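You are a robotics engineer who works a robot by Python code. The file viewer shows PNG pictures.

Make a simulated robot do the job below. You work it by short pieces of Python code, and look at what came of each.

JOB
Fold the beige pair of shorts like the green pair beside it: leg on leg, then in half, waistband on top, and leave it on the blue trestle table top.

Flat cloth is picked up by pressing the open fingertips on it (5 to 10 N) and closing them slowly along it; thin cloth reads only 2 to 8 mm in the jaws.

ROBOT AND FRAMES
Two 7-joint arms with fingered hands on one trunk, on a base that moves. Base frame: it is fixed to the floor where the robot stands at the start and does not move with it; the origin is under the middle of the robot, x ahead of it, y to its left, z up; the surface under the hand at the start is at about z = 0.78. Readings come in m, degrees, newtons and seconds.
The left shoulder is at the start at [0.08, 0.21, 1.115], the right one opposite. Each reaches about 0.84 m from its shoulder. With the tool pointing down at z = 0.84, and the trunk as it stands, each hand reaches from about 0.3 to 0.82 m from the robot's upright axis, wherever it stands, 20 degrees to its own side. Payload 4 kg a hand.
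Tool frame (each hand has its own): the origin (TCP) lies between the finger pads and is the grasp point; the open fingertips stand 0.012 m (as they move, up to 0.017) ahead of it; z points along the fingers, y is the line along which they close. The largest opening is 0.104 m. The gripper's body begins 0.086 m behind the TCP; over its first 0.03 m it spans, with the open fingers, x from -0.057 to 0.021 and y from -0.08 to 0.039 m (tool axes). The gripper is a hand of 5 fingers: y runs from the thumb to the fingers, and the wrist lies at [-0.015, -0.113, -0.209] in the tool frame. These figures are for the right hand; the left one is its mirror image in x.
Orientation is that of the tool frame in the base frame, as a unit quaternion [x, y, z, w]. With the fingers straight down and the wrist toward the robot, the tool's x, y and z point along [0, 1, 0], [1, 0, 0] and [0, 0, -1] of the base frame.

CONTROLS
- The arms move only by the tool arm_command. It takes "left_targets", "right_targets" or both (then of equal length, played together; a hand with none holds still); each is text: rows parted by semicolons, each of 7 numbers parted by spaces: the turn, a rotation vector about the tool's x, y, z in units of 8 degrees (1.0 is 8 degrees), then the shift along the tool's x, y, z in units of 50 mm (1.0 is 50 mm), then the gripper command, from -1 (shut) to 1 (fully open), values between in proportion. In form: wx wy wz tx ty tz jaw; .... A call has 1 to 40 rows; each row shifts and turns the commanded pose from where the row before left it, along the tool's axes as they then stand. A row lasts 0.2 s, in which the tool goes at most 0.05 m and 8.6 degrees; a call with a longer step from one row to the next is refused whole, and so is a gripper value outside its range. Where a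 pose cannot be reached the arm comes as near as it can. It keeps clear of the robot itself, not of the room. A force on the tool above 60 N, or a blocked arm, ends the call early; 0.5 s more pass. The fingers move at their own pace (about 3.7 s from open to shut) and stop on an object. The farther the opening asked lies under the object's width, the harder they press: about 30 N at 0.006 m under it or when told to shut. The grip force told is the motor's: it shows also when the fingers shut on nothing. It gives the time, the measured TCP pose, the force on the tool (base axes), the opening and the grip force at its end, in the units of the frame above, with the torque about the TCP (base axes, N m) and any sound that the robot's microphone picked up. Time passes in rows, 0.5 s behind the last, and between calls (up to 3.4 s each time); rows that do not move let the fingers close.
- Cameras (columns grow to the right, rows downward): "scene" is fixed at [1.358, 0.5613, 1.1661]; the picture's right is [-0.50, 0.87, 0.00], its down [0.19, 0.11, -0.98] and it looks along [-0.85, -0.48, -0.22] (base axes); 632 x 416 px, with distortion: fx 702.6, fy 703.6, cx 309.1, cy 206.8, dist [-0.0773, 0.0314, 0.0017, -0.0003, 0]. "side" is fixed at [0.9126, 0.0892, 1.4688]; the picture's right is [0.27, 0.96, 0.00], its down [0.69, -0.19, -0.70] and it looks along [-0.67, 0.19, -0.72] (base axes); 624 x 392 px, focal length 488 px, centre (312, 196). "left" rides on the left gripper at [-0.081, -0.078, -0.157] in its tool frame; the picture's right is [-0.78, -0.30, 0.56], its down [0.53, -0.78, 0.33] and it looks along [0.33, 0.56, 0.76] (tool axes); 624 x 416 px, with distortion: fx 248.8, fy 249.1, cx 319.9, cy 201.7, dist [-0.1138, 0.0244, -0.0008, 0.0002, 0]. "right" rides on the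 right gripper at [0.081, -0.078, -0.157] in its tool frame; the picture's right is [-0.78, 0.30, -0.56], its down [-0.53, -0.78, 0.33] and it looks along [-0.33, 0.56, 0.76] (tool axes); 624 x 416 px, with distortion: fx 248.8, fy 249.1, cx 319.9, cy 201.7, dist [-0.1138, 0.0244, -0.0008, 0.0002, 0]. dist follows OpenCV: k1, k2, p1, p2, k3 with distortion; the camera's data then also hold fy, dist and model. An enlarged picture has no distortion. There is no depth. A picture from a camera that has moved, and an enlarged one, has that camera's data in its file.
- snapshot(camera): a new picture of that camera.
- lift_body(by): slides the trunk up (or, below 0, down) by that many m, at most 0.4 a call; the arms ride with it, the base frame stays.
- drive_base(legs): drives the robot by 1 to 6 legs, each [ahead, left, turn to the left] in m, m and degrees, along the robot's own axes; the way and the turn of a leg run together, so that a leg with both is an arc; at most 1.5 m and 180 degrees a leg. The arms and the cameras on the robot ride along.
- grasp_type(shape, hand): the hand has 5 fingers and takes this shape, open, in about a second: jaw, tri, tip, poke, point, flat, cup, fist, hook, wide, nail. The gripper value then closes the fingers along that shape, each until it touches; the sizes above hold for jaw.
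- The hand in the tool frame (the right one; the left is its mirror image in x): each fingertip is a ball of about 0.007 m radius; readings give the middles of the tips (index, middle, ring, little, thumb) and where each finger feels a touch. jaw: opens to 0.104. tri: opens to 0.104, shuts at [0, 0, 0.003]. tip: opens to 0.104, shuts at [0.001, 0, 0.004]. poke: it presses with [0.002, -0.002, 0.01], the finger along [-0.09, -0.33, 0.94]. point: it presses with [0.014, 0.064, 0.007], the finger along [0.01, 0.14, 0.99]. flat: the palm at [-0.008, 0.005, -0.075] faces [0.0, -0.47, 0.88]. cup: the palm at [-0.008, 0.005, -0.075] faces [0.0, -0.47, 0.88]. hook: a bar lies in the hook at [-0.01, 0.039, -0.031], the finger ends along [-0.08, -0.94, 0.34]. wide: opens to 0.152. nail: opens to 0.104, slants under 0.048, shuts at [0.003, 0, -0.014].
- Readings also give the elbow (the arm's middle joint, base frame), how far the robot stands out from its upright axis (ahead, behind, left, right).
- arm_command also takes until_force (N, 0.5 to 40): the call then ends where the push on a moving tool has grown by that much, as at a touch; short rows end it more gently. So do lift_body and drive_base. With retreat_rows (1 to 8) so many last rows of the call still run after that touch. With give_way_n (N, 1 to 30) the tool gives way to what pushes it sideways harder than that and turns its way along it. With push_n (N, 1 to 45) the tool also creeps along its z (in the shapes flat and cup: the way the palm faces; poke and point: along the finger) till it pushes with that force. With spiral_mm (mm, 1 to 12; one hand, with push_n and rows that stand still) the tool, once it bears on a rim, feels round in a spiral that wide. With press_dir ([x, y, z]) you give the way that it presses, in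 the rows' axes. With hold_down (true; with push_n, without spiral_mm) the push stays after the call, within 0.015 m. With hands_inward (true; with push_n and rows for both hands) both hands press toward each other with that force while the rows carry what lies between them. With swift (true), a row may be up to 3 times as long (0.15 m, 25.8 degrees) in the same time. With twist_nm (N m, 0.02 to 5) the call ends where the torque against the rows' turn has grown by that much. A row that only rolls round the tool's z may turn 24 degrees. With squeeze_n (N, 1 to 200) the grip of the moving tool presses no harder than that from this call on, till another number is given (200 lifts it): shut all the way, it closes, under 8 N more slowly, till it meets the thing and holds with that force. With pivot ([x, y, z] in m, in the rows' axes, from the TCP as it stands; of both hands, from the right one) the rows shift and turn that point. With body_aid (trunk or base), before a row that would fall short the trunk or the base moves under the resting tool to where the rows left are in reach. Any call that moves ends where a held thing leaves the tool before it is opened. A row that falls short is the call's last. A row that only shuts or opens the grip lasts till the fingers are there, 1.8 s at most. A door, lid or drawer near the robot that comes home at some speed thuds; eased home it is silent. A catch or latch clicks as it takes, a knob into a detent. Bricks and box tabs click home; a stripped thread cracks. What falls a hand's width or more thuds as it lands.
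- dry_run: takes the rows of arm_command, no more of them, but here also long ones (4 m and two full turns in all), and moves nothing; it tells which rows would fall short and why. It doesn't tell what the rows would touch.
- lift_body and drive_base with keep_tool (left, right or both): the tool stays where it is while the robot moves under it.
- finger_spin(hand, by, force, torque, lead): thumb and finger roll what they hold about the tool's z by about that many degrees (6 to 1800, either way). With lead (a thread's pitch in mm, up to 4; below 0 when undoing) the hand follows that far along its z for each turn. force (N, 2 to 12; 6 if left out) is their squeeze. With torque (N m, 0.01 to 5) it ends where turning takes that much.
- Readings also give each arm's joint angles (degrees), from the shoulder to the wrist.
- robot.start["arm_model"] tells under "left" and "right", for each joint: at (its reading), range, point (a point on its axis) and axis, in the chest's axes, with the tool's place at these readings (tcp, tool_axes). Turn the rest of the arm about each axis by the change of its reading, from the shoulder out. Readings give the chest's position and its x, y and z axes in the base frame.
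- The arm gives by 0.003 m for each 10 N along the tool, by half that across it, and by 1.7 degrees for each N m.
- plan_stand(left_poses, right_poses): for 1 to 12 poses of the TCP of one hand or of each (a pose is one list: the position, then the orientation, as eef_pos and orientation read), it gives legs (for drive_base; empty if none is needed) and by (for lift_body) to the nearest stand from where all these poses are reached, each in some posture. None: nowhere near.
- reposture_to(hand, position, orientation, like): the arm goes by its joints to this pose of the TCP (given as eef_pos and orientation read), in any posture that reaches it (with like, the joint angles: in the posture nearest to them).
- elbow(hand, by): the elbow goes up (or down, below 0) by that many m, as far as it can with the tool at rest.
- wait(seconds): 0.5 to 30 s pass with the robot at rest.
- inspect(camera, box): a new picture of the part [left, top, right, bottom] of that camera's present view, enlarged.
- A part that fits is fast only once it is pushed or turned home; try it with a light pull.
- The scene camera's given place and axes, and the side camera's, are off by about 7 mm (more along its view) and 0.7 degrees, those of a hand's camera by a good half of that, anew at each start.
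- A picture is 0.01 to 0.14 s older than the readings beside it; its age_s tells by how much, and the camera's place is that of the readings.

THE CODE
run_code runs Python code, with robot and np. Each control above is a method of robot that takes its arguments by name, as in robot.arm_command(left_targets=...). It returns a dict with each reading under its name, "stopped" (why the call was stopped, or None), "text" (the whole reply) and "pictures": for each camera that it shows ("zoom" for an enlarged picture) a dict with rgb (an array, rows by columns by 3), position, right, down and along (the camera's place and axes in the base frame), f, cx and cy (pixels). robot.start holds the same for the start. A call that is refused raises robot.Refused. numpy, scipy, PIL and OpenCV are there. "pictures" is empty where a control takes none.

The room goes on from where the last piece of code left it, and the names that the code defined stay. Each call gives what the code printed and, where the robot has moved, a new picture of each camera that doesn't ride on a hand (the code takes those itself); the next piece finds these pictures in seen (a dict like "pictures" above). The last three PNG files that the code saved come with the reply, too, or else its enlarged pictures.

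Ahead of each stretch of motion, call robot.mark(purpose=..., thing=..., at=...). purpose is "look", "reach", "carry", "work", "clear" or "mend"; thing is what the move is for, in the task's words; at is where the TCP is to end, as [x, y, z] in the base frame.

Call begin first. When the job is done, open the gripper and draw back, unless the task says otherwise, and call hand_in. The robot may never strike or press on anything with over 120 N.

Request:
begin()

```text
The code runs in /workdir/runs/start0.
t: 0.0
left_eef_pos: [0.4547, 0.3804, 1.0996]
left_orientation: [0.707, 0.708, -0.001, 0.0]
left_ft_force: [0.0, 0.0, 0.0]
left_wrist_torque: [0.0, 0.0, 0.0]
left_opening: 0.1036
left_gripper_force: 0.1
left_shape: jaw
left_fingertips: [[-0.0062, 0.0581, 0.0027], [0.0114, 0.0588, 0.004], [0.0286, 0.0591, -0.0002], [0.0425, 0.0569, -0.0187], [0.0, -0.0582, 0.002]]
left_joint angles: [74.7, 91.3, -46.6, 95.9, 82.6, -98.2, 18.0]
left_elbow: [0.145, 0.503, 1.108]
right_eef_pos: [0.5482, -0.0725, 1.0392]
right_orientation: [0.707, 0.707, -0.001, 0.0]
right_ft_force: [0.0, 0.0, 0.0]
right_wrist_torque: [0.0, 0.0, 0.0]
right_opening: 0.1036
right_gripper_force: 0.2
right_shape: jaw
right_fingertips: [[0.0062, 0.0576, 0.0029], [-0.011, 0.059, 0.0041], [-0.0279, 0.0585, -0.0004], [-0.0433, 0.0571, -0.0188], [0.0, -0.0594, 0.002]]
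right_joint angles: [-51.8, 78.5, 46.2, 90.1, -58.0, -98.6, -20.0]
right_elbow: [0.249, 0.028, 1.0419]
trunk travel left (down, up): [-0.49, 0.35]
robot x, y, heading: [-0.0007, -0.002, 0.3]
stands out: [0.62, 0.27, 0.57, 0.3]
chest position: [0.0027, 0.0019, 1.1152]
chest axes: [[1.0, -0.0001, -0.0024], [0.0001, 1.0, -0.0017], [0.0024, 0.0017, 1.0]]
at 0 s; pictures: scene, side
```

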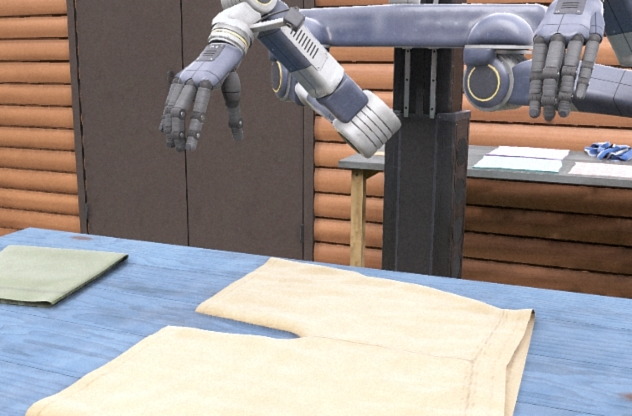

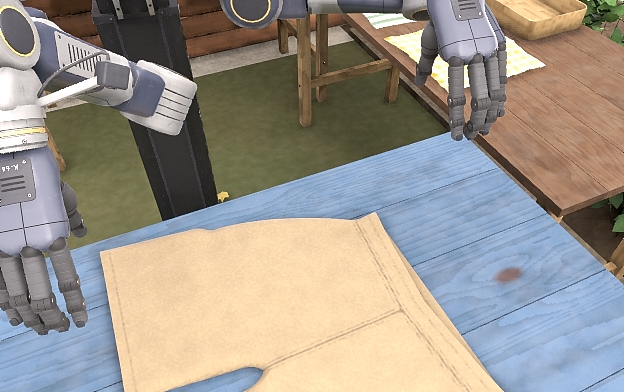

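```python
import numpy as np, cv2
from PIL import Image
print(robot.start.keys())
for k,v in robot.start.items():
    if k not in('pictures','text'): print(k,v)
P={}
for c in ['scene','side','left','right']:
    r=robot.snapshot(camera=c)
    p=r['pictures'][c]; P[c]=p
    print(c,{k:v for k,v in p.items() if k!='rgb'})
for c in ['left','right']:
    Image.fromarray(P[c]['rgb']).resize((1248,832),Image.LANCZOS).save(f'{c}0.png')
```

```text
dict_keys(['stopped', 'text', 't', 'left_eef_pos', 'left_orientation', 'left_ft_force', 'left_wrist_torque', 'left_opening', 'left_gripper_force', 'left_shape', 'left_fingertips', 'left_joint angles', 'left_elbow', 'right_eef_pos', 'right_orientation', 'right_ft_force', 'right_wrist_torque', 'right_opening', 'right_gripper_force', 'right_shape', 'right_fingertips', 'right_joint angles', 'right_elbow', 'trunk travel left (down, up)', 'robot x, y, heading', 'stands out', 'chest position', 'chest axes', 'pictures', 'arm_model'])
stopped None
t 0.0
left_eef_pos [0.4547, 0.3804, 1.0996]
left_orientation [0.707, 0.708, -0.001, 0.0]
left_ft_force [0.0, 0.0, 0.0]
left_wrist_torque [0.0, 0.0, 0.0]
left_opening 0.1036
left_gripper_force 0.1
left_shape jaw
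left_fingertips [[-0.0062, 0.0581, 0.0027], [0.0114, 0.0588, 0.004], [0.0286, 0.0591, -0.0002], [0.0425, 0.0569, -0.0187], [0.0, -0.0582, 0.002]]
left_joint angles [74.7, 91.3, -46.6, 95.9, 82.6, -98.2, 18.0]
left_elbow [0.145, 0.503, 1.108]
right_eef_pos [0.5482, -0.0725, 1.0392]
right_orientation [0.707, 0.707, -0.001, 0.0]
right_ft_force [0.0, 0.0, 0.0]
right_wrist_torque [0.0, 0.0, 0.0]
right_opening 0.1036
right_gripper_force 0.2
right_shape jaw
right_fingertips [[0.0062, 0.0576, 0.0029], [-0.011, 0.059, 0.0041], [-0.0279, 0.0585, -0.0004], [-0.0433, 0.0571, -0.0188], [0.0, -0.0594, 0.002]]
right_joint angles [-51.8, 78.5, 46.2, 90.1, -58.0, -98.6, -20.0]
right_elbow [0.249, 0.028, 1.0419]
trunk travel left (down, up) [-0.49, 0.35]
robot x, y, heading [-0.0007, -0.002, 0.3]
stands out [0.62, 0.27, 0.57, 0.3]
chest position [0.0027, 0.0019, 1.1152]
chest axes [[1.0, -0.0001, -0.0024], [0.0001, 1.0, -0.0017], [0.0024, 0.0017, 1.0]]
arm_model {'left': {'at': [74.71, 91.28, -46.62, 95.86, 82.58, -98.18, 17.97], 'range': [[-107.0, 107.0], [-66.0, 124.0], [-147.0, 147.0], [2.0, 147.0], [-164.0, 164.0], [-115.0, 115.0], [-172.0, 172.0]], 'point': [[0.0772, 0.2079, 0.0706], [0.0773, 0.2081, 0.0006], [0.1011, 0.2949, 0.0029], [0.1425, 0.5015, -0.0057], [0.1997, 0.4535, 0.0578], [0.3353, 0.3912, 0.1969], [0.3776, 0.3914, 0.1411]], 'axis': [[-0.0024, -0.0017, 1.0], [0.9646, -0.2638, 0.0019], [-0.2636, -0.9643, -0.0246], [0.6685, -0.1643, -0.7253], [-0.6648, 0.3051, -0.6818], [-0.2442, -0.9514, -0.1876], [-0.6041, -0.002, 0.7969]], 'slides': [False, False, False, False, False, False, False], 'tcp': [0.4494, 0.3767, -0.012], 'tool_axes': [[-0.0017, 1.0, 0.0012], [1.0, 0.0017, 0.0029], [0.0029, 0.0012, -1.0]]}, 'right': {'at': [-51.82, 78.53, 46.21, 90.09, -58.02, -98.56, -20.04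], 'range': [[-107.0, 107.0], [-66.0, 124.0], [-147.0, 147.0], [2.0, 147.0], [-164.0, 164.0], [-115.0, 115.0], [-172.0, 172.0]], 'point': [[0.0772, -0.2121, 0.0699], [0.0773, -0.2119, -0.0001], [0.1319, -0.1426, -0.0177], [0.2462, 0.0261, -0.0725], [0.2964, -0.022, -0.0033], [0.429, -0.0915, 0.1353], [0.4713, -0.0914, 0.0795]], 'axis': [[0.0024, 0.0017, -1.0], [0.786, -0.6182, 0.0008], [0.6063, 0.7707, -0.196], [0.457, -0.5394, -0.7073], [0.6498, -0.3405, 0.6796], [-0.2731, -0.9389, -0.2093], [0.6047, 0.0016, -0.7964]], 'slides': [False, False, False, False, False, False, False], 'tcp': [0.5432, -0.0761, -0.0735], 'tool_axes': [[0.0003, 1.0, 0.0022], [1.0, -0.0003, 0.0037], [0.0037, 0.0022, -1.0]]}}
scene {'position': array([1.358 , 0.5613, 1.1661]), 'right': array([-0.4973,  0.8676,  0.    ]), 'down': array([ 0.1919,  0.11  , -0.9752]), 'along': array([-0.8461, -0.485 , -0.2212]), 'f': 702.6, 'cx': 309.1, 'cy': 206.8, 'fy': 703.6, 'dist': array([-0.0773,  0.0314,  0.0017, -0.0003,  0.    ]), 'model': 'radial', 'age_s': 0.04}
side {'position': array([0.9126, 0.0892, 1.4688]), 'right': array([0.2706, 0.9627, 0.    ]), 'down': array([ 0.6908, -0.1941, -0.6965]), 'along': array([-0.6706,  0.1885, -0.7175]), 'f': 487.9, 'cx': 312.0, 'cy': 196.0, 'age_s': 0.032}
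left {'position': array([0.3776, 0.2996, 1.2567]), 'right': array([-0.2963, -0.7779, -0.554 ]), 'down': array([-0.7783,  0.533 , -0.332 ]), 'along': array([ 0.5536,  0.3327, -0.7634]), 'f': 248.8, 'cx': 319.9, 'cy': 201.7, 'fy': 249.1, 'dist': array([-0.1138,  0.0244, -0.0008,  0.0002,  0.    ]), 'model': 'radial', 'age_s': 0.028}
right {'position': array([0.4714, 0.0088, 1.1977]), 'right': array([ 0.2963, -0.7754,  0.5576]), 'down': array([-0.7778, -0.5346, -0.3303]), 'along': array([ 0.5543, -0.3359, -0.7615]), 'f': 248.8, 'cx': 319.9, 'cy': 201.7, 'fy': 249.1, 'dist': array([-0.1138,  0.0244, -0.0008,  0.0002,  0.    ]), 'model': 'radial', 'age_s': 0.024}
at 0 s; pictures: left0.png, right0.png
```

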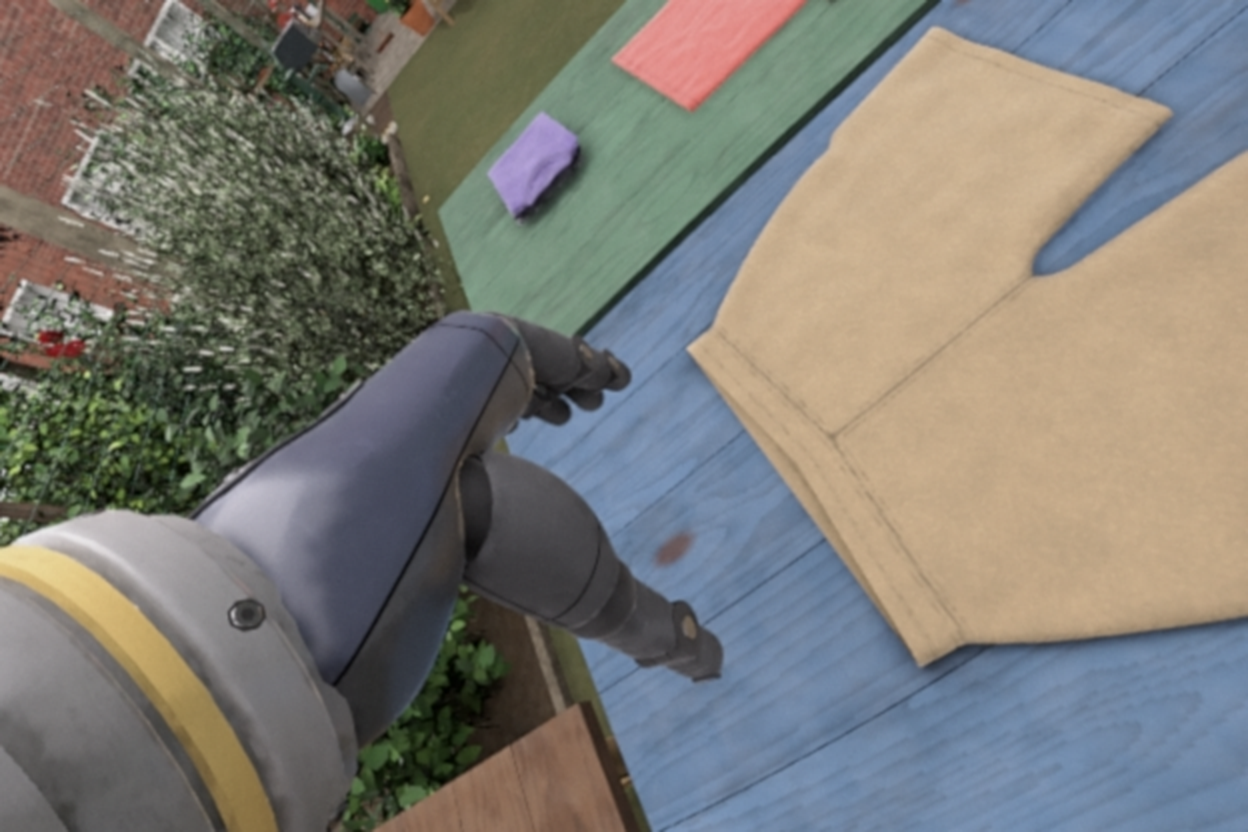

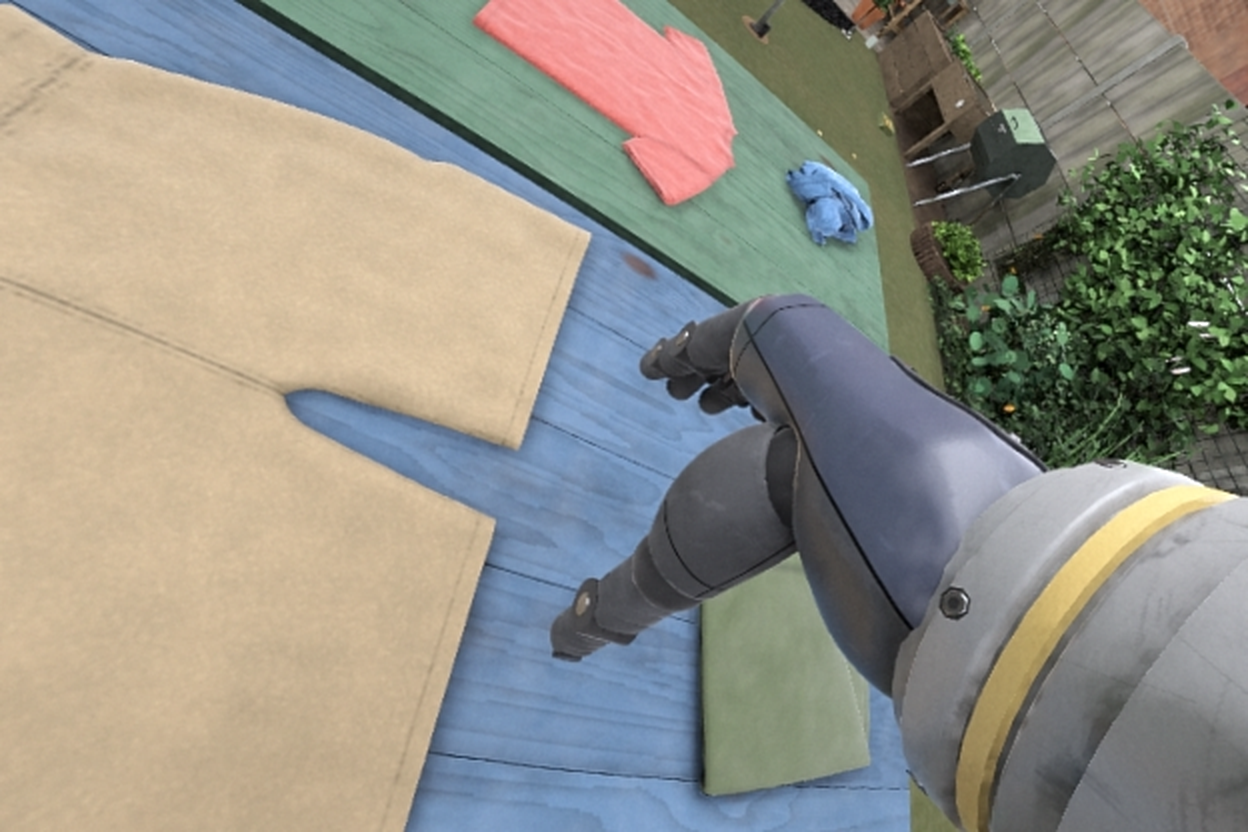

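```python
def Kd(p):
    K=np.array([[p['f'],0,p['cx']],[0,p.get('fy',p['f']),p['cy']],[0,0,1.]])
    d=np.array(p.get('dist',np.zeros(5)),float)
    return K,d
def Rm(p):
    return np.array([p['right'],p['down'],p['along']],float)
def ray(p,uv):
    K,d=Kd(p)
    x=cv2.undistortPointsIter(np.array([[uv]],float),K,d,None,None,(3,100,1e-9))[0,0]
    v=Rm(p).T@np.array([x[0],x[1],1]); return np.array(p['position'],float),v/np.linalg.norm(v)
def onz(p,uv,z=0.78):
    o,v=ray(p,uv); return o+v*(z-o[2])/v[2]
def proj(p,X):
    X=np.atleast_2d(X); K,d=Kd(p)
    c=(X-np.array(p['position']))@Rm(p).T
    x=c[:,0]/c[:,2]; y=c[:,1]/c[:,2]; r2=x*x+y*y
    s=1+d[0]*r2+d[1]*r2**2+d[4]*r2**3
    xd=x*s+2*d[2]*x*y+d[3]*(r2+2*x*x); yd=y*s+d[2]*(r2+2*y*y)+2*d[3]*x*y
    u=K[0,0]*xd+K[0,2]; v=K[1,1]*yd+K[1,2]
    u[c[:,2]<=0.01]=-1e4
    return np.stack([u,v],1)
def tri(obs):
    A=np.zeros((3,3));b=np.zeros(3)
    for p,uv in obs:
        o,v=ray(p,uv); M=np.eye(3)-np.outer(v,v); A+=M;b+=M@o
    X=np.linalg.solve(A,b)
    return X,[np.round(proj(p,X)[0]-uv,1) for p,uv in obs]
def ortho(p,z=0.78,xr=(0.2,1.1),yr=(-0.75,0.65),s=900,grid=True):
    # up = +x, right = -y
    H=int((xr[1]-xr[0])*s);W=int((yr[1]-yr[0])*s)
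    xs=xr[1]-np.arange(H)/s; ys=yr[1]-np.arange(W)/s
    XX,YY=np.meshgrid(xs,ys,indexing='ij')
    uv=proj(p,np.stack([XX.ravel(),YY.ravel(),np.full(XX.size,z)],1)).reshape(H,W,2).astype(np.float32)
    im=cv2.remap(p['rgb'],uv[...,0],uv[...,1],cv2.INTER_CUBIC)
    if grid:
        for x in np.arange(np.ceil(xr[0]*10)/10,xr[1],0.1):
            r=int((xr[1]-x)*s); im[r:r+1,::3]=(255,0,0); cv2.putText(im,f'{x:.1f}',(2,r-2),0,0.45,(255,255,0),1)
        for y in np.arange(np.ceil(yr[0]*10)/10,yr[1],0.1):
            c=int((yr[1]-y)*s); im[::3,c:c+1]=(255,0,0); cv2.putText(im,f'{y:.1f}',(c+2,12),0,0.45,(255,255,0),1)
    return im
Image.fromarray(ortho(P['left'])).save('o1.png')
Image.fromarray(ortho(P['right'])).save('o2.png')
Image.fromarray(ortho(P['scene'])).save('o3.png')
```

```text
at 0 s; pictures: o1.png, o2.png, o3.png
```

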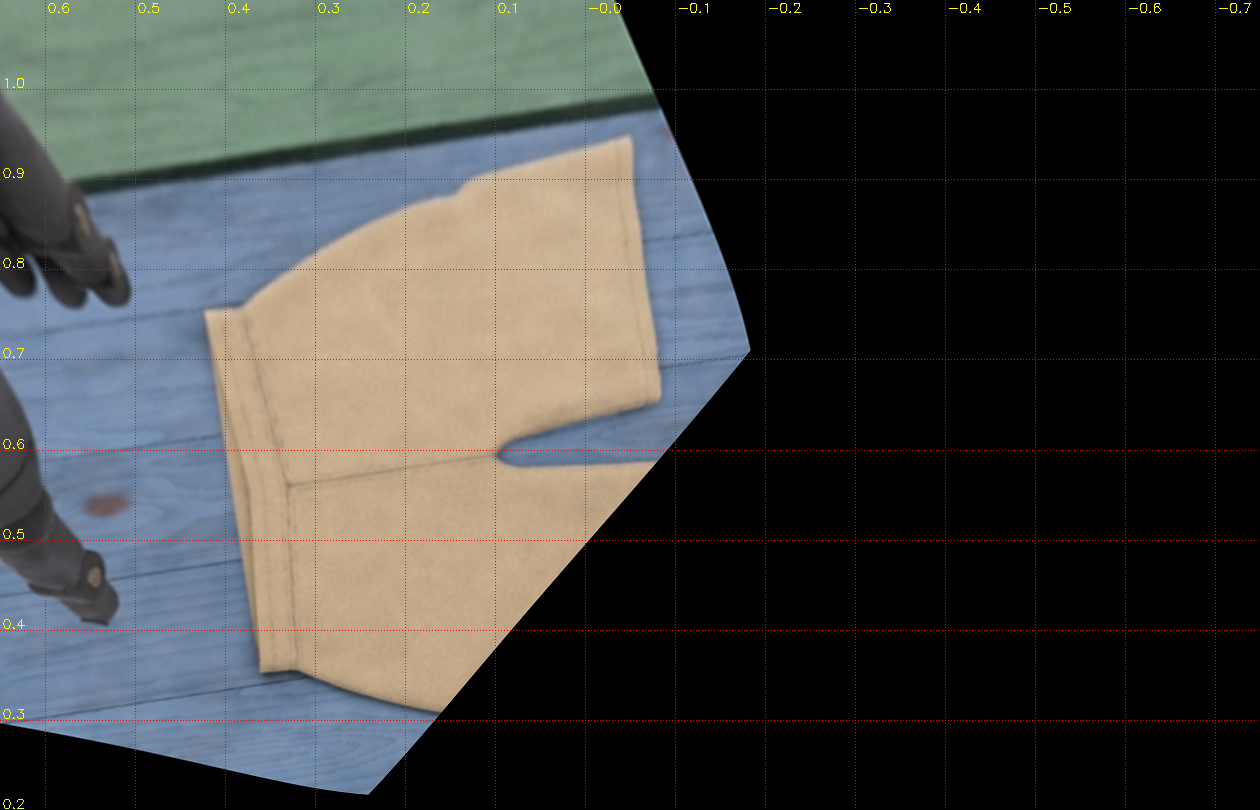

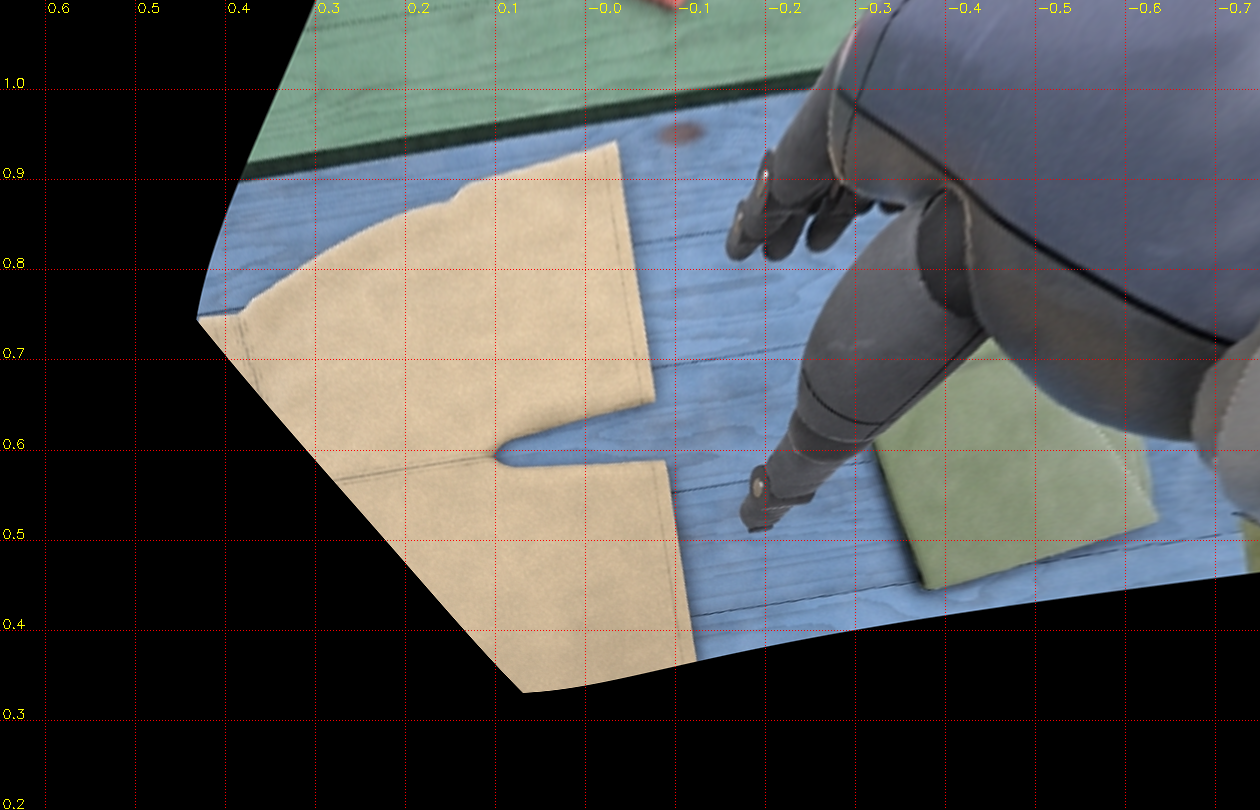

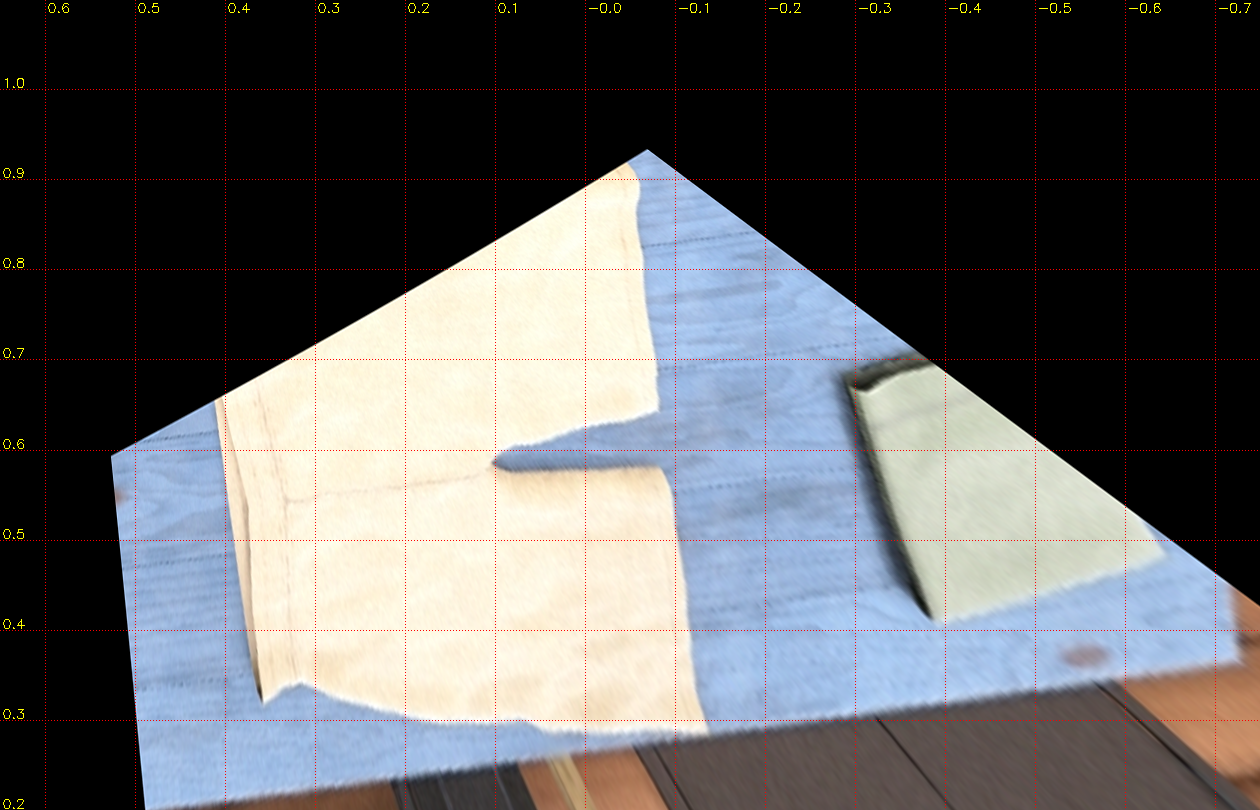

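```python
Image.fromarray(ortho(P['side'])).save('o1.png')
z=robot.inspect(camera='scene',box=[0,215,160,320]); Image.fromarray(z['pictures']['zoom']['rgb']).save('z1.png'); print(z['pictures']['zoom']['rgb'].shape)
z=robot.inspect(camera='right',box=[320,260,470,410]); Image.fromarray(z['pictures']['zoom']['rgb']).save('z2.png'); print(z['pictures']['zoom']['rgb'].shape)
```

```text
(415, 632, 3)
(414, 624, 3)
at 0 s; pictures: o1.png, z1.png, z2.png
```

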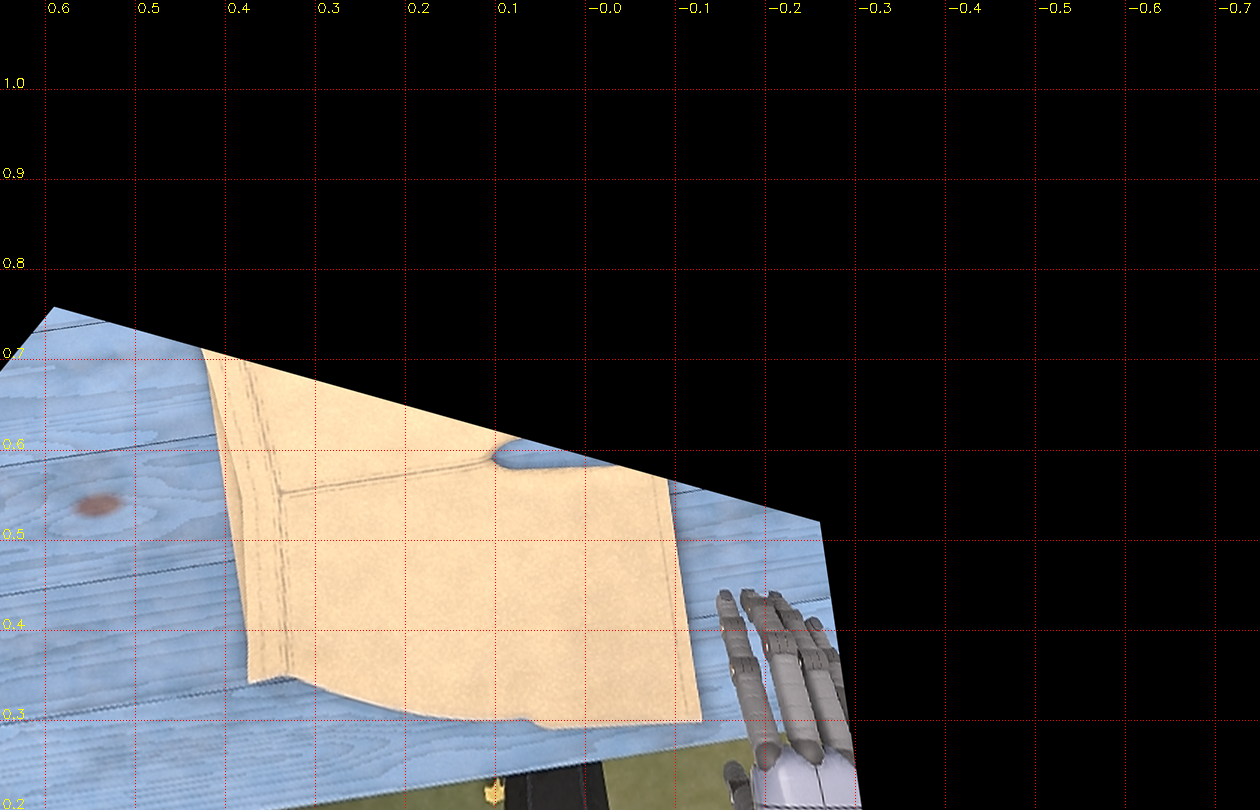

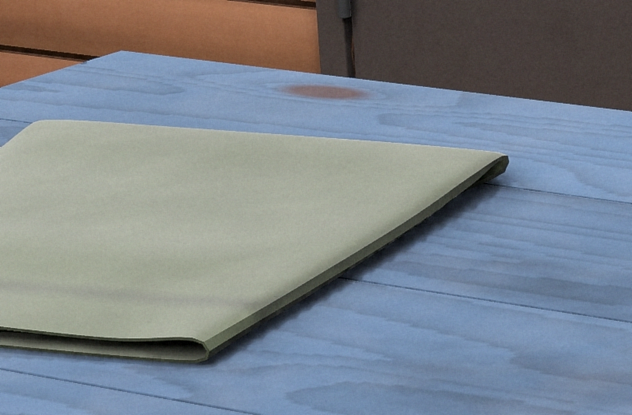

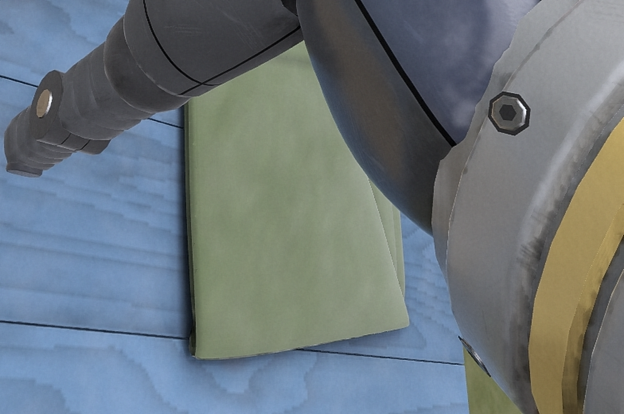

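```python
def o2w(u,v,z=0.78): return np.array([1.1-v/900,0.65-u/900,z])
def px(c,u,v): return (P[c],proj(P[c],o2w(u,v))[0])
pts={'knot':[px('left',106,504),px('side',97,505)],
'crotch':[px('left',497,455),px('right',495,455),px('side',491,457),px('scene',492,462)],
'farhem_out':[px('left',632,136),px('right',617,141)],
'farhem_in':[px('left',661,401),px('right',655,401),px('scene',658,411)],
'nearhem_in':[px('right',666,461),px('scene',663,467)],
'nearhem_out':[px('side',702,722),px('scene',709,734)],
'waist_near':[px('left',260,672),px('side',248,683),px('scene',263,703)],
'waist_mid':[px('left',288,485),px('side',281,493),px('scene',287,501)],
'waist_far':[px('left',205,311),px('right',197,318)]}
for k,o in pts.items(): 
    X,e=tri(o); print(k,X.round(4),e)
q=[0.7071,0.7071,0,0]
print(robot.plan_stand(left_poses=[[0.73,0.39,0.79]+q,[0.375,0.34,0.80]+q],right_poses=[[0.915,-0.02,0.79]+q,[0.33,-0.10,0.80]+q]))
print(robot.plan_stand(left_poses=[[0.73,0.39,0.79]+q],right_poses=[[0.915,-0.02,0.79]+q]))
print(robot.plan_stand(left_poses=[[0.375,0.34,0.80]+q],right_poses=[[0.33,-0.10,0.80]+q]))
z=robot.inspect(camera='side',box=[320,190,520,392]); Image.fromarray(z['pictures']['zoom']['rgb']).save('z1.png')
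z=robot.inspect(camera='scene',box=[440,290,580,416]); Image.fromarray(z['pictures']['zoom']['rgb']).save('z2.png')
z=robot.inspect(camera='scene',box=[150,270,330,370]); Image.fromarray(z['pictures']['zoom']['rgb']).save('z3.png')
```

```text
knot [0.5406 0.5356 0.7825] [array([-1.9,  0.3]), array([-2.5,  0.8])]
crotch [0.5927 0.1023 0.7828] [array([-1.5,  1.3]), array([-2.2, -0.5]), array([-1.5, -0.2]), array([-2.9, -0.5])]
farhem_out [ 0.9166 -0.0329  0.8054] [array([0.3, 0.4]), array([ 0.3, -0.5])]
farhem_in [ 0.6508 -0.0768  0.7856] [array([-1.8,  1.4]), array([-0.2,  0.6]), array([-1.4, -1.3])]
nearhem_in [ 0.5853 -0.0868  0.7824] [array([-1.8,  0.2]), array([-1.9, -0.6])]
nearhem_out [ 0.302  -0.1275  0.7858] [array([ 0.4, -0.5]), array([-0.5,  0.2])]
waist_near [0.3543 0.364  0.7943] [array([-2.9,  1. ]), array([-2.,  1.]), array([-0.4, -0.8])]
waist_mid [0.5574 0.3331 0.7877] [array([-1.4,  1.3]), array([-0.8,  0.9]), array([-1.5, -1.1])]
waist_far [0.7394 0.4175 0.7952] [array([0.7, 0.7]), array([ 0.5, -1.6])]
{'stopped': None, 'text': 'legs: [[0.225, 0.15, 0.0], [0.0, 0.0, 15.0]]\nby: 0.1', 'legs': [[0.225, 0.15, 0.0], [0.0, 0.0, 15.0]], 'by': 0.1, 'pictures': {}}
{'stopped': None, 'text': 'legs: [[0.225, 0.075, 0.0], [0.0, 0.0, 15.0]]\nby: 0.0', 'legs': [[0.225, 0.075, 0.0], [0.0, 0.0, 15.0]], 'by': 0.0, 'pictures': {}}
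{'stopped': None, 'text': 'legs: []\nby: 0.0', 'legs': [], 'by': 0.0, 'pictures': {}}
at 0 s; pictures: scene, side, z1.png, z2.png, z3.png
```

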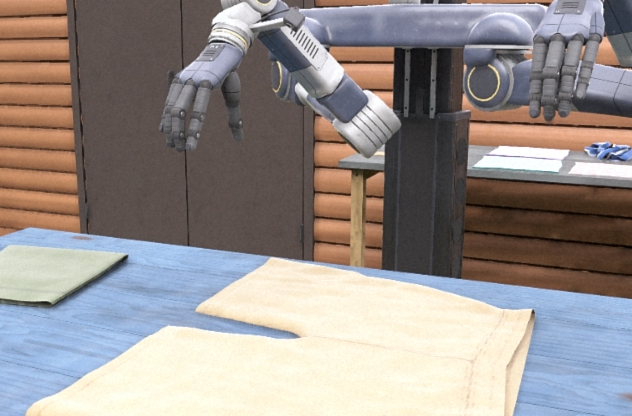

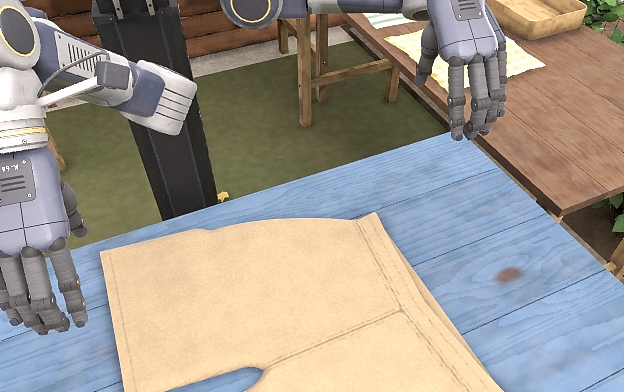

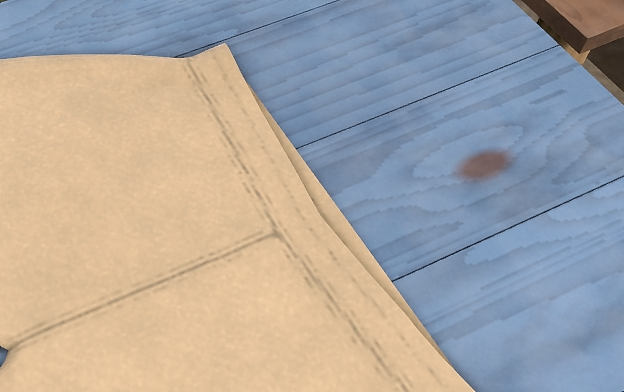

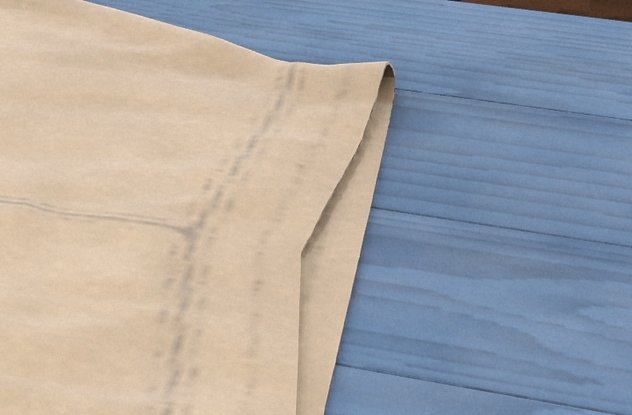

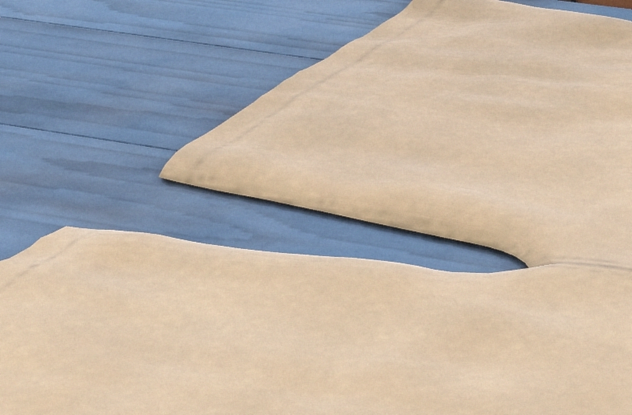

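```python
from scipy.spatial.transform import Rotation as Rot, Slerp
from scipy.optimize import least_squares
AM=robot.start['arm_model']
def fk(h,qd,full=False):
    m=AM[h]; R=np.eye(3); t=np.zeros(3); pts=[]
    for i in range(7):
        a=np.array(m['axis'][i]);a/=np.linalg.norm(a);p=np.array(m['point'][i])
        pts.append(R@p+t)
        Ri=Rot.from_rotvec(a*np.radians(qd[i]-m['at'][i])).as_matrix()
        t=R@(p-Ri@p)+t; R=R@Ri
    T=R@np.array(m['tcp'])+t; RR=R@np.array(m['tool_axes']).T
    return (T,RR,pts) if full else (T,RR)
def ik(h,pos,R,q0=None,w=1e-4):
    m=AM[h]; lo,hi=np.array(m['range']).T; q0=np.array(m['at'] if q0 is None else q0,float)
    def f(q):
        T,RR=fk(h,q); return np.r_[(T-pos)*10,Rot.from_matrix(RR@R.T).as_rotvec()*2,w*(q-q0)]
    s=least_squares(f,np.clip(q0,lo+3.1,hi-3.1),bounds=(lo+3,hi-3))
    T,RR=fk(h,s.x); return s.x,np.linalg.norm(T-pos),np.degrees(Rot.from_matrix(RR@R.T).magnitude())
R0=np.array([[0,1,0],[1,0,0],[0,0,-1.]]).T
def Rt(yaw=0,pitch=0,roll=0):
    # yaw about base z; pitch>0: fingers lean along tool +y ; roll about tool y
    return Rot.from_euler('z',yaw,degrees=True).as_matrix()@R0@Rot.from_euler('x',-pitch,degrees=True).as_matrix()@Rot.from_euler('y',roll,degrees=True).as_matrix()
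print(Rt(0,20).round(2))
for h in AM:
    p=np.array(AM[h]['point']); print(h,np.linalg.norm(p[3]-p[1]),np.linalg.norm(p[5]-p[3]))
# column edges
for uv in [(162,219),(217,203),(135,120),(198,120)]:
    o,v=ray(P['side'],uv); print('side',uv,[ (o+v*(x-o[0])/v[0]).round(3) for x in (0.1,0.05,0,-0.05,-0.1)])
for uv in [(383,265),(438,270),(461,275)]:
    o,v=ray(P['scene'],uv); print('scene',uv,[ (o+v*(x-o[0])/v[0]).round(3) for x in (0.1,0.05,0,-0.05,-0.1,-0.2)])
z=robot.inspect(camera='side',box=[60,0,300,240]); Image.fromarray(z['pictures']['zoom']['rgb']).save('z1.png')
z=robot.inspect(camera='scene',box=[300,0,560,290]); Image.fromarray(z['pictures']['zoom']['rgb']).save('z2.png')
```

```text
[[ 0.    0.94  0.34]
 [ 1.    0.    0.  ]
 [ 0.    0.34 -0.94]]
left 0.300623169433096 0.3006404663381162
right 0.30068749558303887 0.30070989341888965
side (162, 219) [array([ 0.1  , -0.042,  0.623]), array([ 0.05 , -0.05 ,  0.571]), array([ 0.   , -0.058,  0.519]), array([-0.05 , -0.066,  0.467]), array([-0.1  , -0.075,  0.415])]
side (217, 203) [array([0.1  , 0.087, 0.64 ]), array([0.05 , 0.087, 0.589]), array([-0.   ,  0.087,  0.538]), array([-0.05 ,  0.087,  0.487]), array([-0.1  ,  0.087,  0.436])]
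side (135, 120) [array([ 0.1  , -0.032,  0.904]), array([ 0.05 , -0.039,  0.869]), array([-0.   , -0.047,  0.835]), array([-0.05 , -0.054,  0.8  ]), array([-0.1  , -0.062,  0.765])]
side (198, 120) [array([0.1  , 0.083, 0.881]), array([0.05 , 0.083, 0.844]), array([-0.   ,  0.082,  0.808]), array([-0.05 ,  0.082,  0.772]), array([-0.1  ,  0.082,  0.736])]
scene (383, 265) [array([0.1  , 0.013, 0.736]), array([ 0.05 , -0.009,  0.719]), array([ 0.   , -0.03 ,  0.702]), array([-0.05 , -0.052,  0.684]), array([-0.1  , -0.074,  0.667]), array([-0.2  , -0.117,  0.633])]
scene (438, 270) [array([0.1  , 0.13 , 0.744]), array([0.05 , 0.113, 0.727]), array([0.   , 0.096, 0.71 ]), array([-0.05 ,  0.079,  0.693]), array([-0.1  ,  0.062,  0.677]), array([-0.2  ,  0.027,  0.643])]
scene (461, 275) [array([0.1  , 0.177, 0.741]), array([0.05 , 0.161, 0.724]), array([0.   , 0.146, 0.707]), array([-0.05 ,  0.131,  0.69 ]), array([-0.1  ,  0.116,  0.674]), array([-0.2  ,  0.085,  0.64 ])]
at 0 s; pictures: z1.png, z2.png
```

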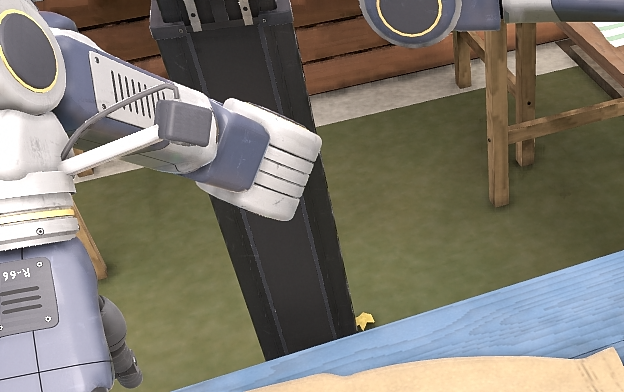

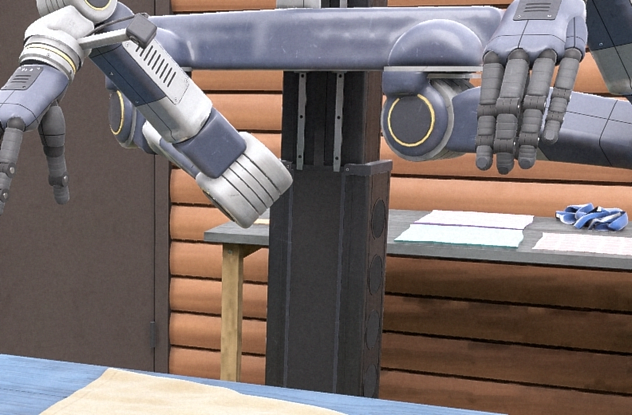

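```python
C0=np.array([0.5574,0.333]); ang=np.radians(8.3)
nn=np.array([np.cos(ang),np.sin(ang)]); uu=np.array([np.sin(ang),-np.cos(ang)])
def W(s,d,z): return np.r_[C0+s*uu+d*nn,z]
def SD(X): X=np.asarray(X); return np.array([(X[:2]-C0)@uu,(X[:2]-C0)@nn,X[2]])
def chest_of(bx,by,hd,zc): 
    return np.array([bx,by,zc]),Rot.from_euler('z',hd,degrees=True).as_matrix()
def sols(h,X,R,ch,n=14,seed=0):
    c,Rc=ch; rng=np.random.default_rng(seed); lo,hi=np.array(AM[h]['range']).T; out=[]
    for i in range(n):
        q0=np.array(AM[h]['at']) if i==0 else rng.uniform(lo*0.8,hi*0.8)
        q,e,a=ik(h,Rc.T@(X-c),Rc.T@R,q0)
        if e<0.002 and a<1:
            out.append((q,np.min(np.minimum(q-lo,hi-q)),Rc@fk(h,q,True)[2][3]+c))
    return out
for zc in (1.115,1.2):
  for D,h,s,d,z in [(0.47,'right',0.385,0.295,0.79),(0.45,'right',0.385,0.295,0.79),(0.47,'right',0.385,0.04,1.05),(0.57,'right',0.385,-0.06,1.05),(0.57,'right',0.385,-0.29,0.80),(0.47,'left',-0.03,0.17,0.79),(0.57,'left',-0.03,-0.17,0.80)]:
    b=W(0.18,-D,0); ch=chest_of(b[0],b[1],8.3,zc)
    S=sols(h,W(s,d,z),Rt(8.3),ch)
    S.sort(key=lambda t:-t[1])
    print(zc,D,h,d,z,len(S))
    for q,m,e in S[:3]: print('    ',q.round(0),round(m),e.round(2))
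```

```text
1.115 0.47 right 0.295 0.79 11
     [  3.  69. -15.  19.  13. -51.   2.] 17 [ 0.5  -0.09  0.99]
     [  10.   80. -103.   19.   91.  -41.   13.] 17 [ 0.52 -0.14  1.07]
     [  4.  70. -19.  19.  16. -50.   3.] 17 [ 0.5  -0.1   0.99]
1.115 0.45 right 0.295 0.79 11
     [  6.  63. -20.  32.  15. -56.   5.] 30 [ 0.5  -0.11  0.96]
     [  3.  62.  -7.  32.   6. -57.   1.] 30 [ 0.5  -0.09  0.96]
     [  16.   83. -109.   32.   88.  -39.   23.] 30 [ 0.54 -0.17  1.08]
1.115 0.47 right 0.04 1.05 10
     [-50. 102.  68. 101. -77. -86. -52.] 22 [0.36 0.15 1.17]
     [  46.   88.  -56.  101. -115.   99. -136.] 16 [ 0.45 -0.31  1.1 ]
     [-53. 111.  75. 101.  96.  77. 127.] 13 [0.34 0.15 1.22]
1.115 0.57 right -0.06 1.05 10
     [-50. 102.  68. 101. -77. -86. -52.] 22 [0.26 0.14 1.17]
     [  46.   88.  -56.  101. -115.   99. -136.] 16 [ 0.35 -0.32  1.1 ]
     [-53. 111.  75. 101.  96.  77. 127.] 13 [0.24 0.13 1.22]
1.115 0.57 right -0.29 0.8 0
1.115 0.47 left 0.17 0.79 11
     [ 38.  62. -75.  71.  40. -61.  33.] 54 [0.33 0.51 0.97]
     [-35.  71.  88.  71. -46. -57. -45.] 53 [0.41 0.16 1.02]
     [-35.  72.  90.  71. -47. -56. -46.] 52 [0.41 0.16 1.02]
1.115 0.57 left -0.17 0.8 9
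     [  80.   53. -105.  126.   25.  -76.   48.] 21 [0.05 0.53 0.94]
     [  75.   66. -110.  126.   28.  -69.   61.] 21 [0.08 0.57 1.  ]
     [-69.  58. 107. 126. -23. -78. -62.] 21 [0.18 0.05 0.96]
1.2 0.47 right 0.295 0.79 0
1.2 0.45 right 0.295 0.79 11
     [  3.  63. -14.  15.  12. -41.   1.] 13 [ 0.5  -0.09  1.05]
     [   9.   72. -103.   15.   90.  -32.   13.] 13 [ 0.53 -0.13  1.11]
     [ -7.  68.  75.  15. -61. -36. -14.] 13 [ 0.51 -0.02  1.08]
1.2 0.47 right 0.04 1.05 10
     [-52.  91.  78. 107. -65. -80. -56.] 33 [0.36 0.16 1.2 ]
     [-52.  94.  80. 107. 113.  77. 123.] 30 [0.36 0.16 1.22]
     [  48.   74.  -63.  107. -128.   95. -137.] 20 [ 0.43 -0.31  1.11]
1.2 0.57 right -0.06 1.05 10
     [-52.  91.  78. 107. -65. -80. -56.] 33 [0.26 0.14 1.2 ]
     [-52.  94.  80. 107. 113.  77. 123.] 30 [0.26 0.14 1.22]
     [  48.   74.  -63.  107. -128.   95. -137.] 20 [ 0.33 -0.32  1.11]
1.2 0.57 right -0.29 0.8 2
     [ 49. -46. -19. 131.  11. -58. -43.] 16 [-0.05  0.02  1.  ]
     [ 59. -48. -22. 131.  12. -59. -51.] 16 [-0.03  0.05  1.01]
1.2 0.47 left 0.17 0.79 11
     [ 36.  54. -77.  62.  33. -51.  32.] 60 [0.32 0.48 1.02]
     [ 20.  38. -33.  62.  13. -59.  10.] 56 [0.31 0.4  0.95]
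     [-32.  62.  91.  62. -39. -48. -46.] 56 [0.4  0.18 1.06]
1.2 0.57 left -0.17 0.8 6
     [ -1. -11.   5. 116.   3. -69.  -4.] 31 [-0.01  0.28  0.91]
     [ -3. -11.   6. 116.   3. -69.  -3.] 31 [-0.01  0.28  0.91]
     [-75.  51. 121. 116.  -9. -66. -63.] 26 [0.14 0.06 1.02]
at 0 s; pictures: none, as the robot has not moved
```

```python
print('table left-near corner',SD(onz(P['side'],(462,130))), 'left edge',SD(onz(P['side'],(620,275))))
ST=robot.start
def upd(r,show=True):
    global ST
    ST=r
    if show:
        print('stopped:',r['stopped'],'t',r.get('t'),'base',r.get('robot x, y, heading'),'chest',r.get('chest position'))
        for h in ('left','right'):
            print(h,r[h+'_eef_pos'],'sd',SD(r[h+'_eef_pos']).round(4),'F',r[h+'_ft_force'],'open',r[h+'_opening'],'gf',r[h+'_gripper_force'],'q',r[h+'_joint angles'])
    return r
def pose(h): return np.array(ST[h+'_eef_pos']),Rot.from_quat(ST[h+'_orientation']).as_matrix()
def jaw(w): return float(np.clip(w/0.052-1,-1,1))
def rows_from(start,seq):
    p,R=start; out=[]
    for (p2,R2,w) in seq:
        rv=np.degrees(Rot.from_matrix(R.T@R2).as_rotvec())/8; t=R.T@(np.asarray(p2)-p)/0.05
        out.append(' '.join(f'{v:.4f}' for v in [*rv,*t,jaw(w)])); p,R=np.asarray(p2),R2
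    return '; '.join(out)
from scipy.interpolate import PchipInterpolator
def ease(n):
    t=np.arange(1,n+1)/n; return 0.5*(t+ (t-np.sin(2*np.pi*t)/(2*np.pi)))*0+ (0.35*t+0.65*(0.5-0.5*np.cos(np.pi*t)))
def path(keys,n,ts=None,e=True):
    # keys: list of (p,R,w) incl. start
    ps=np.array([k[0] for k in keys])
    if ts is None:
        L=np.r_[0,np.cumsum(np.linalg.norm(np.diff(ps,axis=0),axis=1)+1e-6)]; ts=L/L[-1]
    T=np.clip(ease(n) if e else np.arange(1,n+1)/n,0,1)
    pp=PchipInterpolator(ts,ps)(T); RR=Slerp(ts,Rot.from_matrix([k[1] for k in keys]))(T).as_matrix()
    ww=np.interp(T,ts,[k[2] for k in keys])
    return list(zip(pp,RR,ww))
robot.mark(purpose='reach',thing='beige pair of shorts',at=[0.70,0.03,1.04])
r=upd(robot.drive_base(legs=[[0.155,0.012,8.0]]))
print(r['text'])
```

```text
table left-near corner [-0.37459941 -0.34678015  0.78      ] left edge [-0.38177197  0.08942536  0.78      ]
stopped: None t 2.1 base [0.1523, 0.0177, 7.9] chest [0.1543, 0.0253, 1.1152]
left [0.549, 0.4629, 1.0995] sd [-0.1298  0.0104  1.0995] F [0.5, 0.9, 0.4] open 0.1036 gf 0.0 q [74.7, 91.2, -46.6, 95.9, 82.6, -98.2, 18.0]
right [0.7047, 0.0276, 1.0395] sd [0.3235 0.1017 1.0395] F [-0.5, 1.2, -0.9] open 0.1036 gf 0.0 q [-51.8, 78.6, 46.1, 90.0, -58.1, -98.6, -20.0]
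t: 2.1
left_eef_pos: [0.549, 0.4629, 1.0995]
left_orientation: [0.655, 0.755, -0.002, 0.0]
left_ft_force: [0.5, 0.9, 0.4]
left_wrist_torque: [-0.2, -0.04, -0.04]
left_opening: 0.1036
left_gripper_force: 0.0
left_shape: jaw
left_fingertips: [[-0.0062, 0.0581, 0.0027], [0.0114, 0.0588, 0.004], [0.0286, 0.0591, -0.0002], [0.0425, 0.0569, -0.0187], [0.0, -0.0582, 0.002]]
left_joint angles: [74.7, 91.2, -46.6, 95.9, 82.6, -98.2, 18.0]
left_elbow: [0.226, 0.542, 1.108]
right_eef_pos: [0.7047, 0.0276, 1.0395]
right_orientation: [0.656, 0.755, -0.001, 0.0]
right_ft_force: [-0.5, 1.2, -0.9]
right_wrist_torque: [-0.04, -0.22, -0.3]
right_opening: 0.1036
right_gripper_force: 0.0
right_shape: jaw
right_fingertips: [[0.0062, 0.0576, 0.0029], [-0.011, 0.059, 0.0041], [-0.0279, 0.0585, -0.0004], [-0.0433, 0.0571, -0.0188], [0.0, -0.0594, 0.002]]
right_joint angles: [-51.8, 78.6, 46.1, 90.0, -58.1, -98.6, -20.0]
right_elbow: [0.395, 0.085, 1.042]
trunk travel left (down, up): [-0.49, 0.35]
robot x, y, heading: [0.1523, 0.0177, 7.9]
stands out: [0.62, 0.27, 0.57, 0.3]
chest position: [0.1543, 0.0253, 1.1152]
chest axes: [[0.9903, 0.139, -0.0023], [-0.1391, 0.9903, -0.0018], [0.002, 0.0021, 1.0]]
at 2 s; pictures: scene, side
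```

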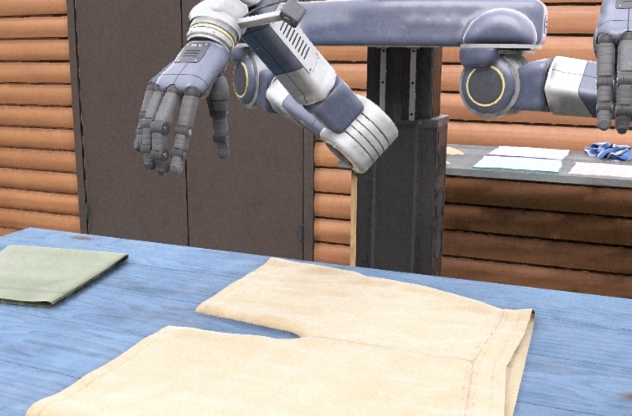

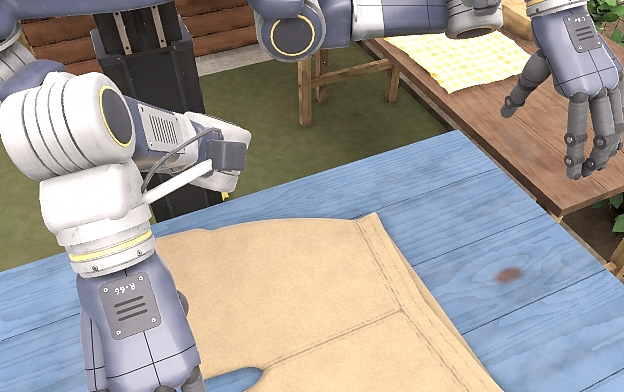

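```python
def snap(cs=('left','right')):
    return {c:robot.snapshot(camera=c)['pictures'][c] for c in cs}
def ortho_sd(p,z=0.785,sr=(-0.15,0.55),dr=(-0.38,0.38),s=1200,grid=True,step=0.05):
    # up=+d, right=+s
    H=int((dr[1]-dr[0])*s);Wd=int((sr[1]-sr[0])*s)
    DD,SS=np.meshgrid(dr[1]-np.arange(H)/s,sr[0]+np.arange(Wd)/s,indexing='ij')
    XY=C0+SS.reshape(-1,1)*uu+DD.reshape(-1,1)*nn
    X=np.c_[XY,np.full(len(XY),z)]
    uv=proj(p,X).reshape(H,Wd,2).astype(np.float32)
    im=cv2.remap(p['rgb'],uv[...,0],uv[...,1],cv2.INTER_CUBIC)
    if grid:
        for d in np.arange(np.ceil(dr[0]/step)*step,dr[1],step):
            r=int(round((dr[1]-d)*s)); im[r:r+1,::4]=(255,0,0); cv2.putText(im,f'{d:.2f}',(2,r-2),0,0.4,(255,255,0),1)
        for q in np.arange(np.ceil(sr[0]/step)*step,sr[1],step):
            c=int(round((q-sr[0])*s)); im[::4,c:c+1]=(255,0,0); cv2.putText(im,f'{q:.2f}',(c+2,12),0,0.4,(255,255,0),1)
    return im
P1=snap()
Image.fromarray(np.hstack([ortho_sd(P1['left']),ortho_sd(P1['right'])])).save('o1.png')
print({h:pose(h)[0] for h in ('left','right')})
RY=Rt(8.3)
W0=0.04
sl=path([(*pose('left'),0.104),(W(-0.025,0.168,0.85),RY,W0)],10)
sr_=path([(*pose('right'),0.104),(W(0.38,0.29,0.85),RY,W0)],10)
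sl+= [(W(-0.025,0.168,0.82),RY,W0),(W(-0.025,0.168,0.79),RY,W0)]
sr_+=[(W(0.38,0.29,0.82),RY,W0),(W(0.38,0.29,0.79),RY,W0)]
print(robot.dry_run(left_targets=rows_from(pose('left'),sl),right_targets=rows_from(pose('right'),sr_))['text'])
```

```text
{'left': array([0.549 , 0.4629, 1.0995]), 'right': array([0.7047, 0.0276, 1.0395])}
every row is in reach
left fingertips at the last pose, as now bent (base frame): [[0.778, 0.383, 0.788], [0.776, 0.4, 0.787], [0.775, 0.417, 0.791], [0.77, 0.432, 0.81], [0.661, 0.372, 0.789]]
right fingertips at the last pose, as now bent (base frame): [[0.955, 0.012, 0.787], [0.959, -0.005, 0.786], [0.961, -0.022, 0.79], [0.961, -0.037, 0.809], [0.84, -0.011, 0.788]]
at 2 s; pictures: scene, side, o1.png
```

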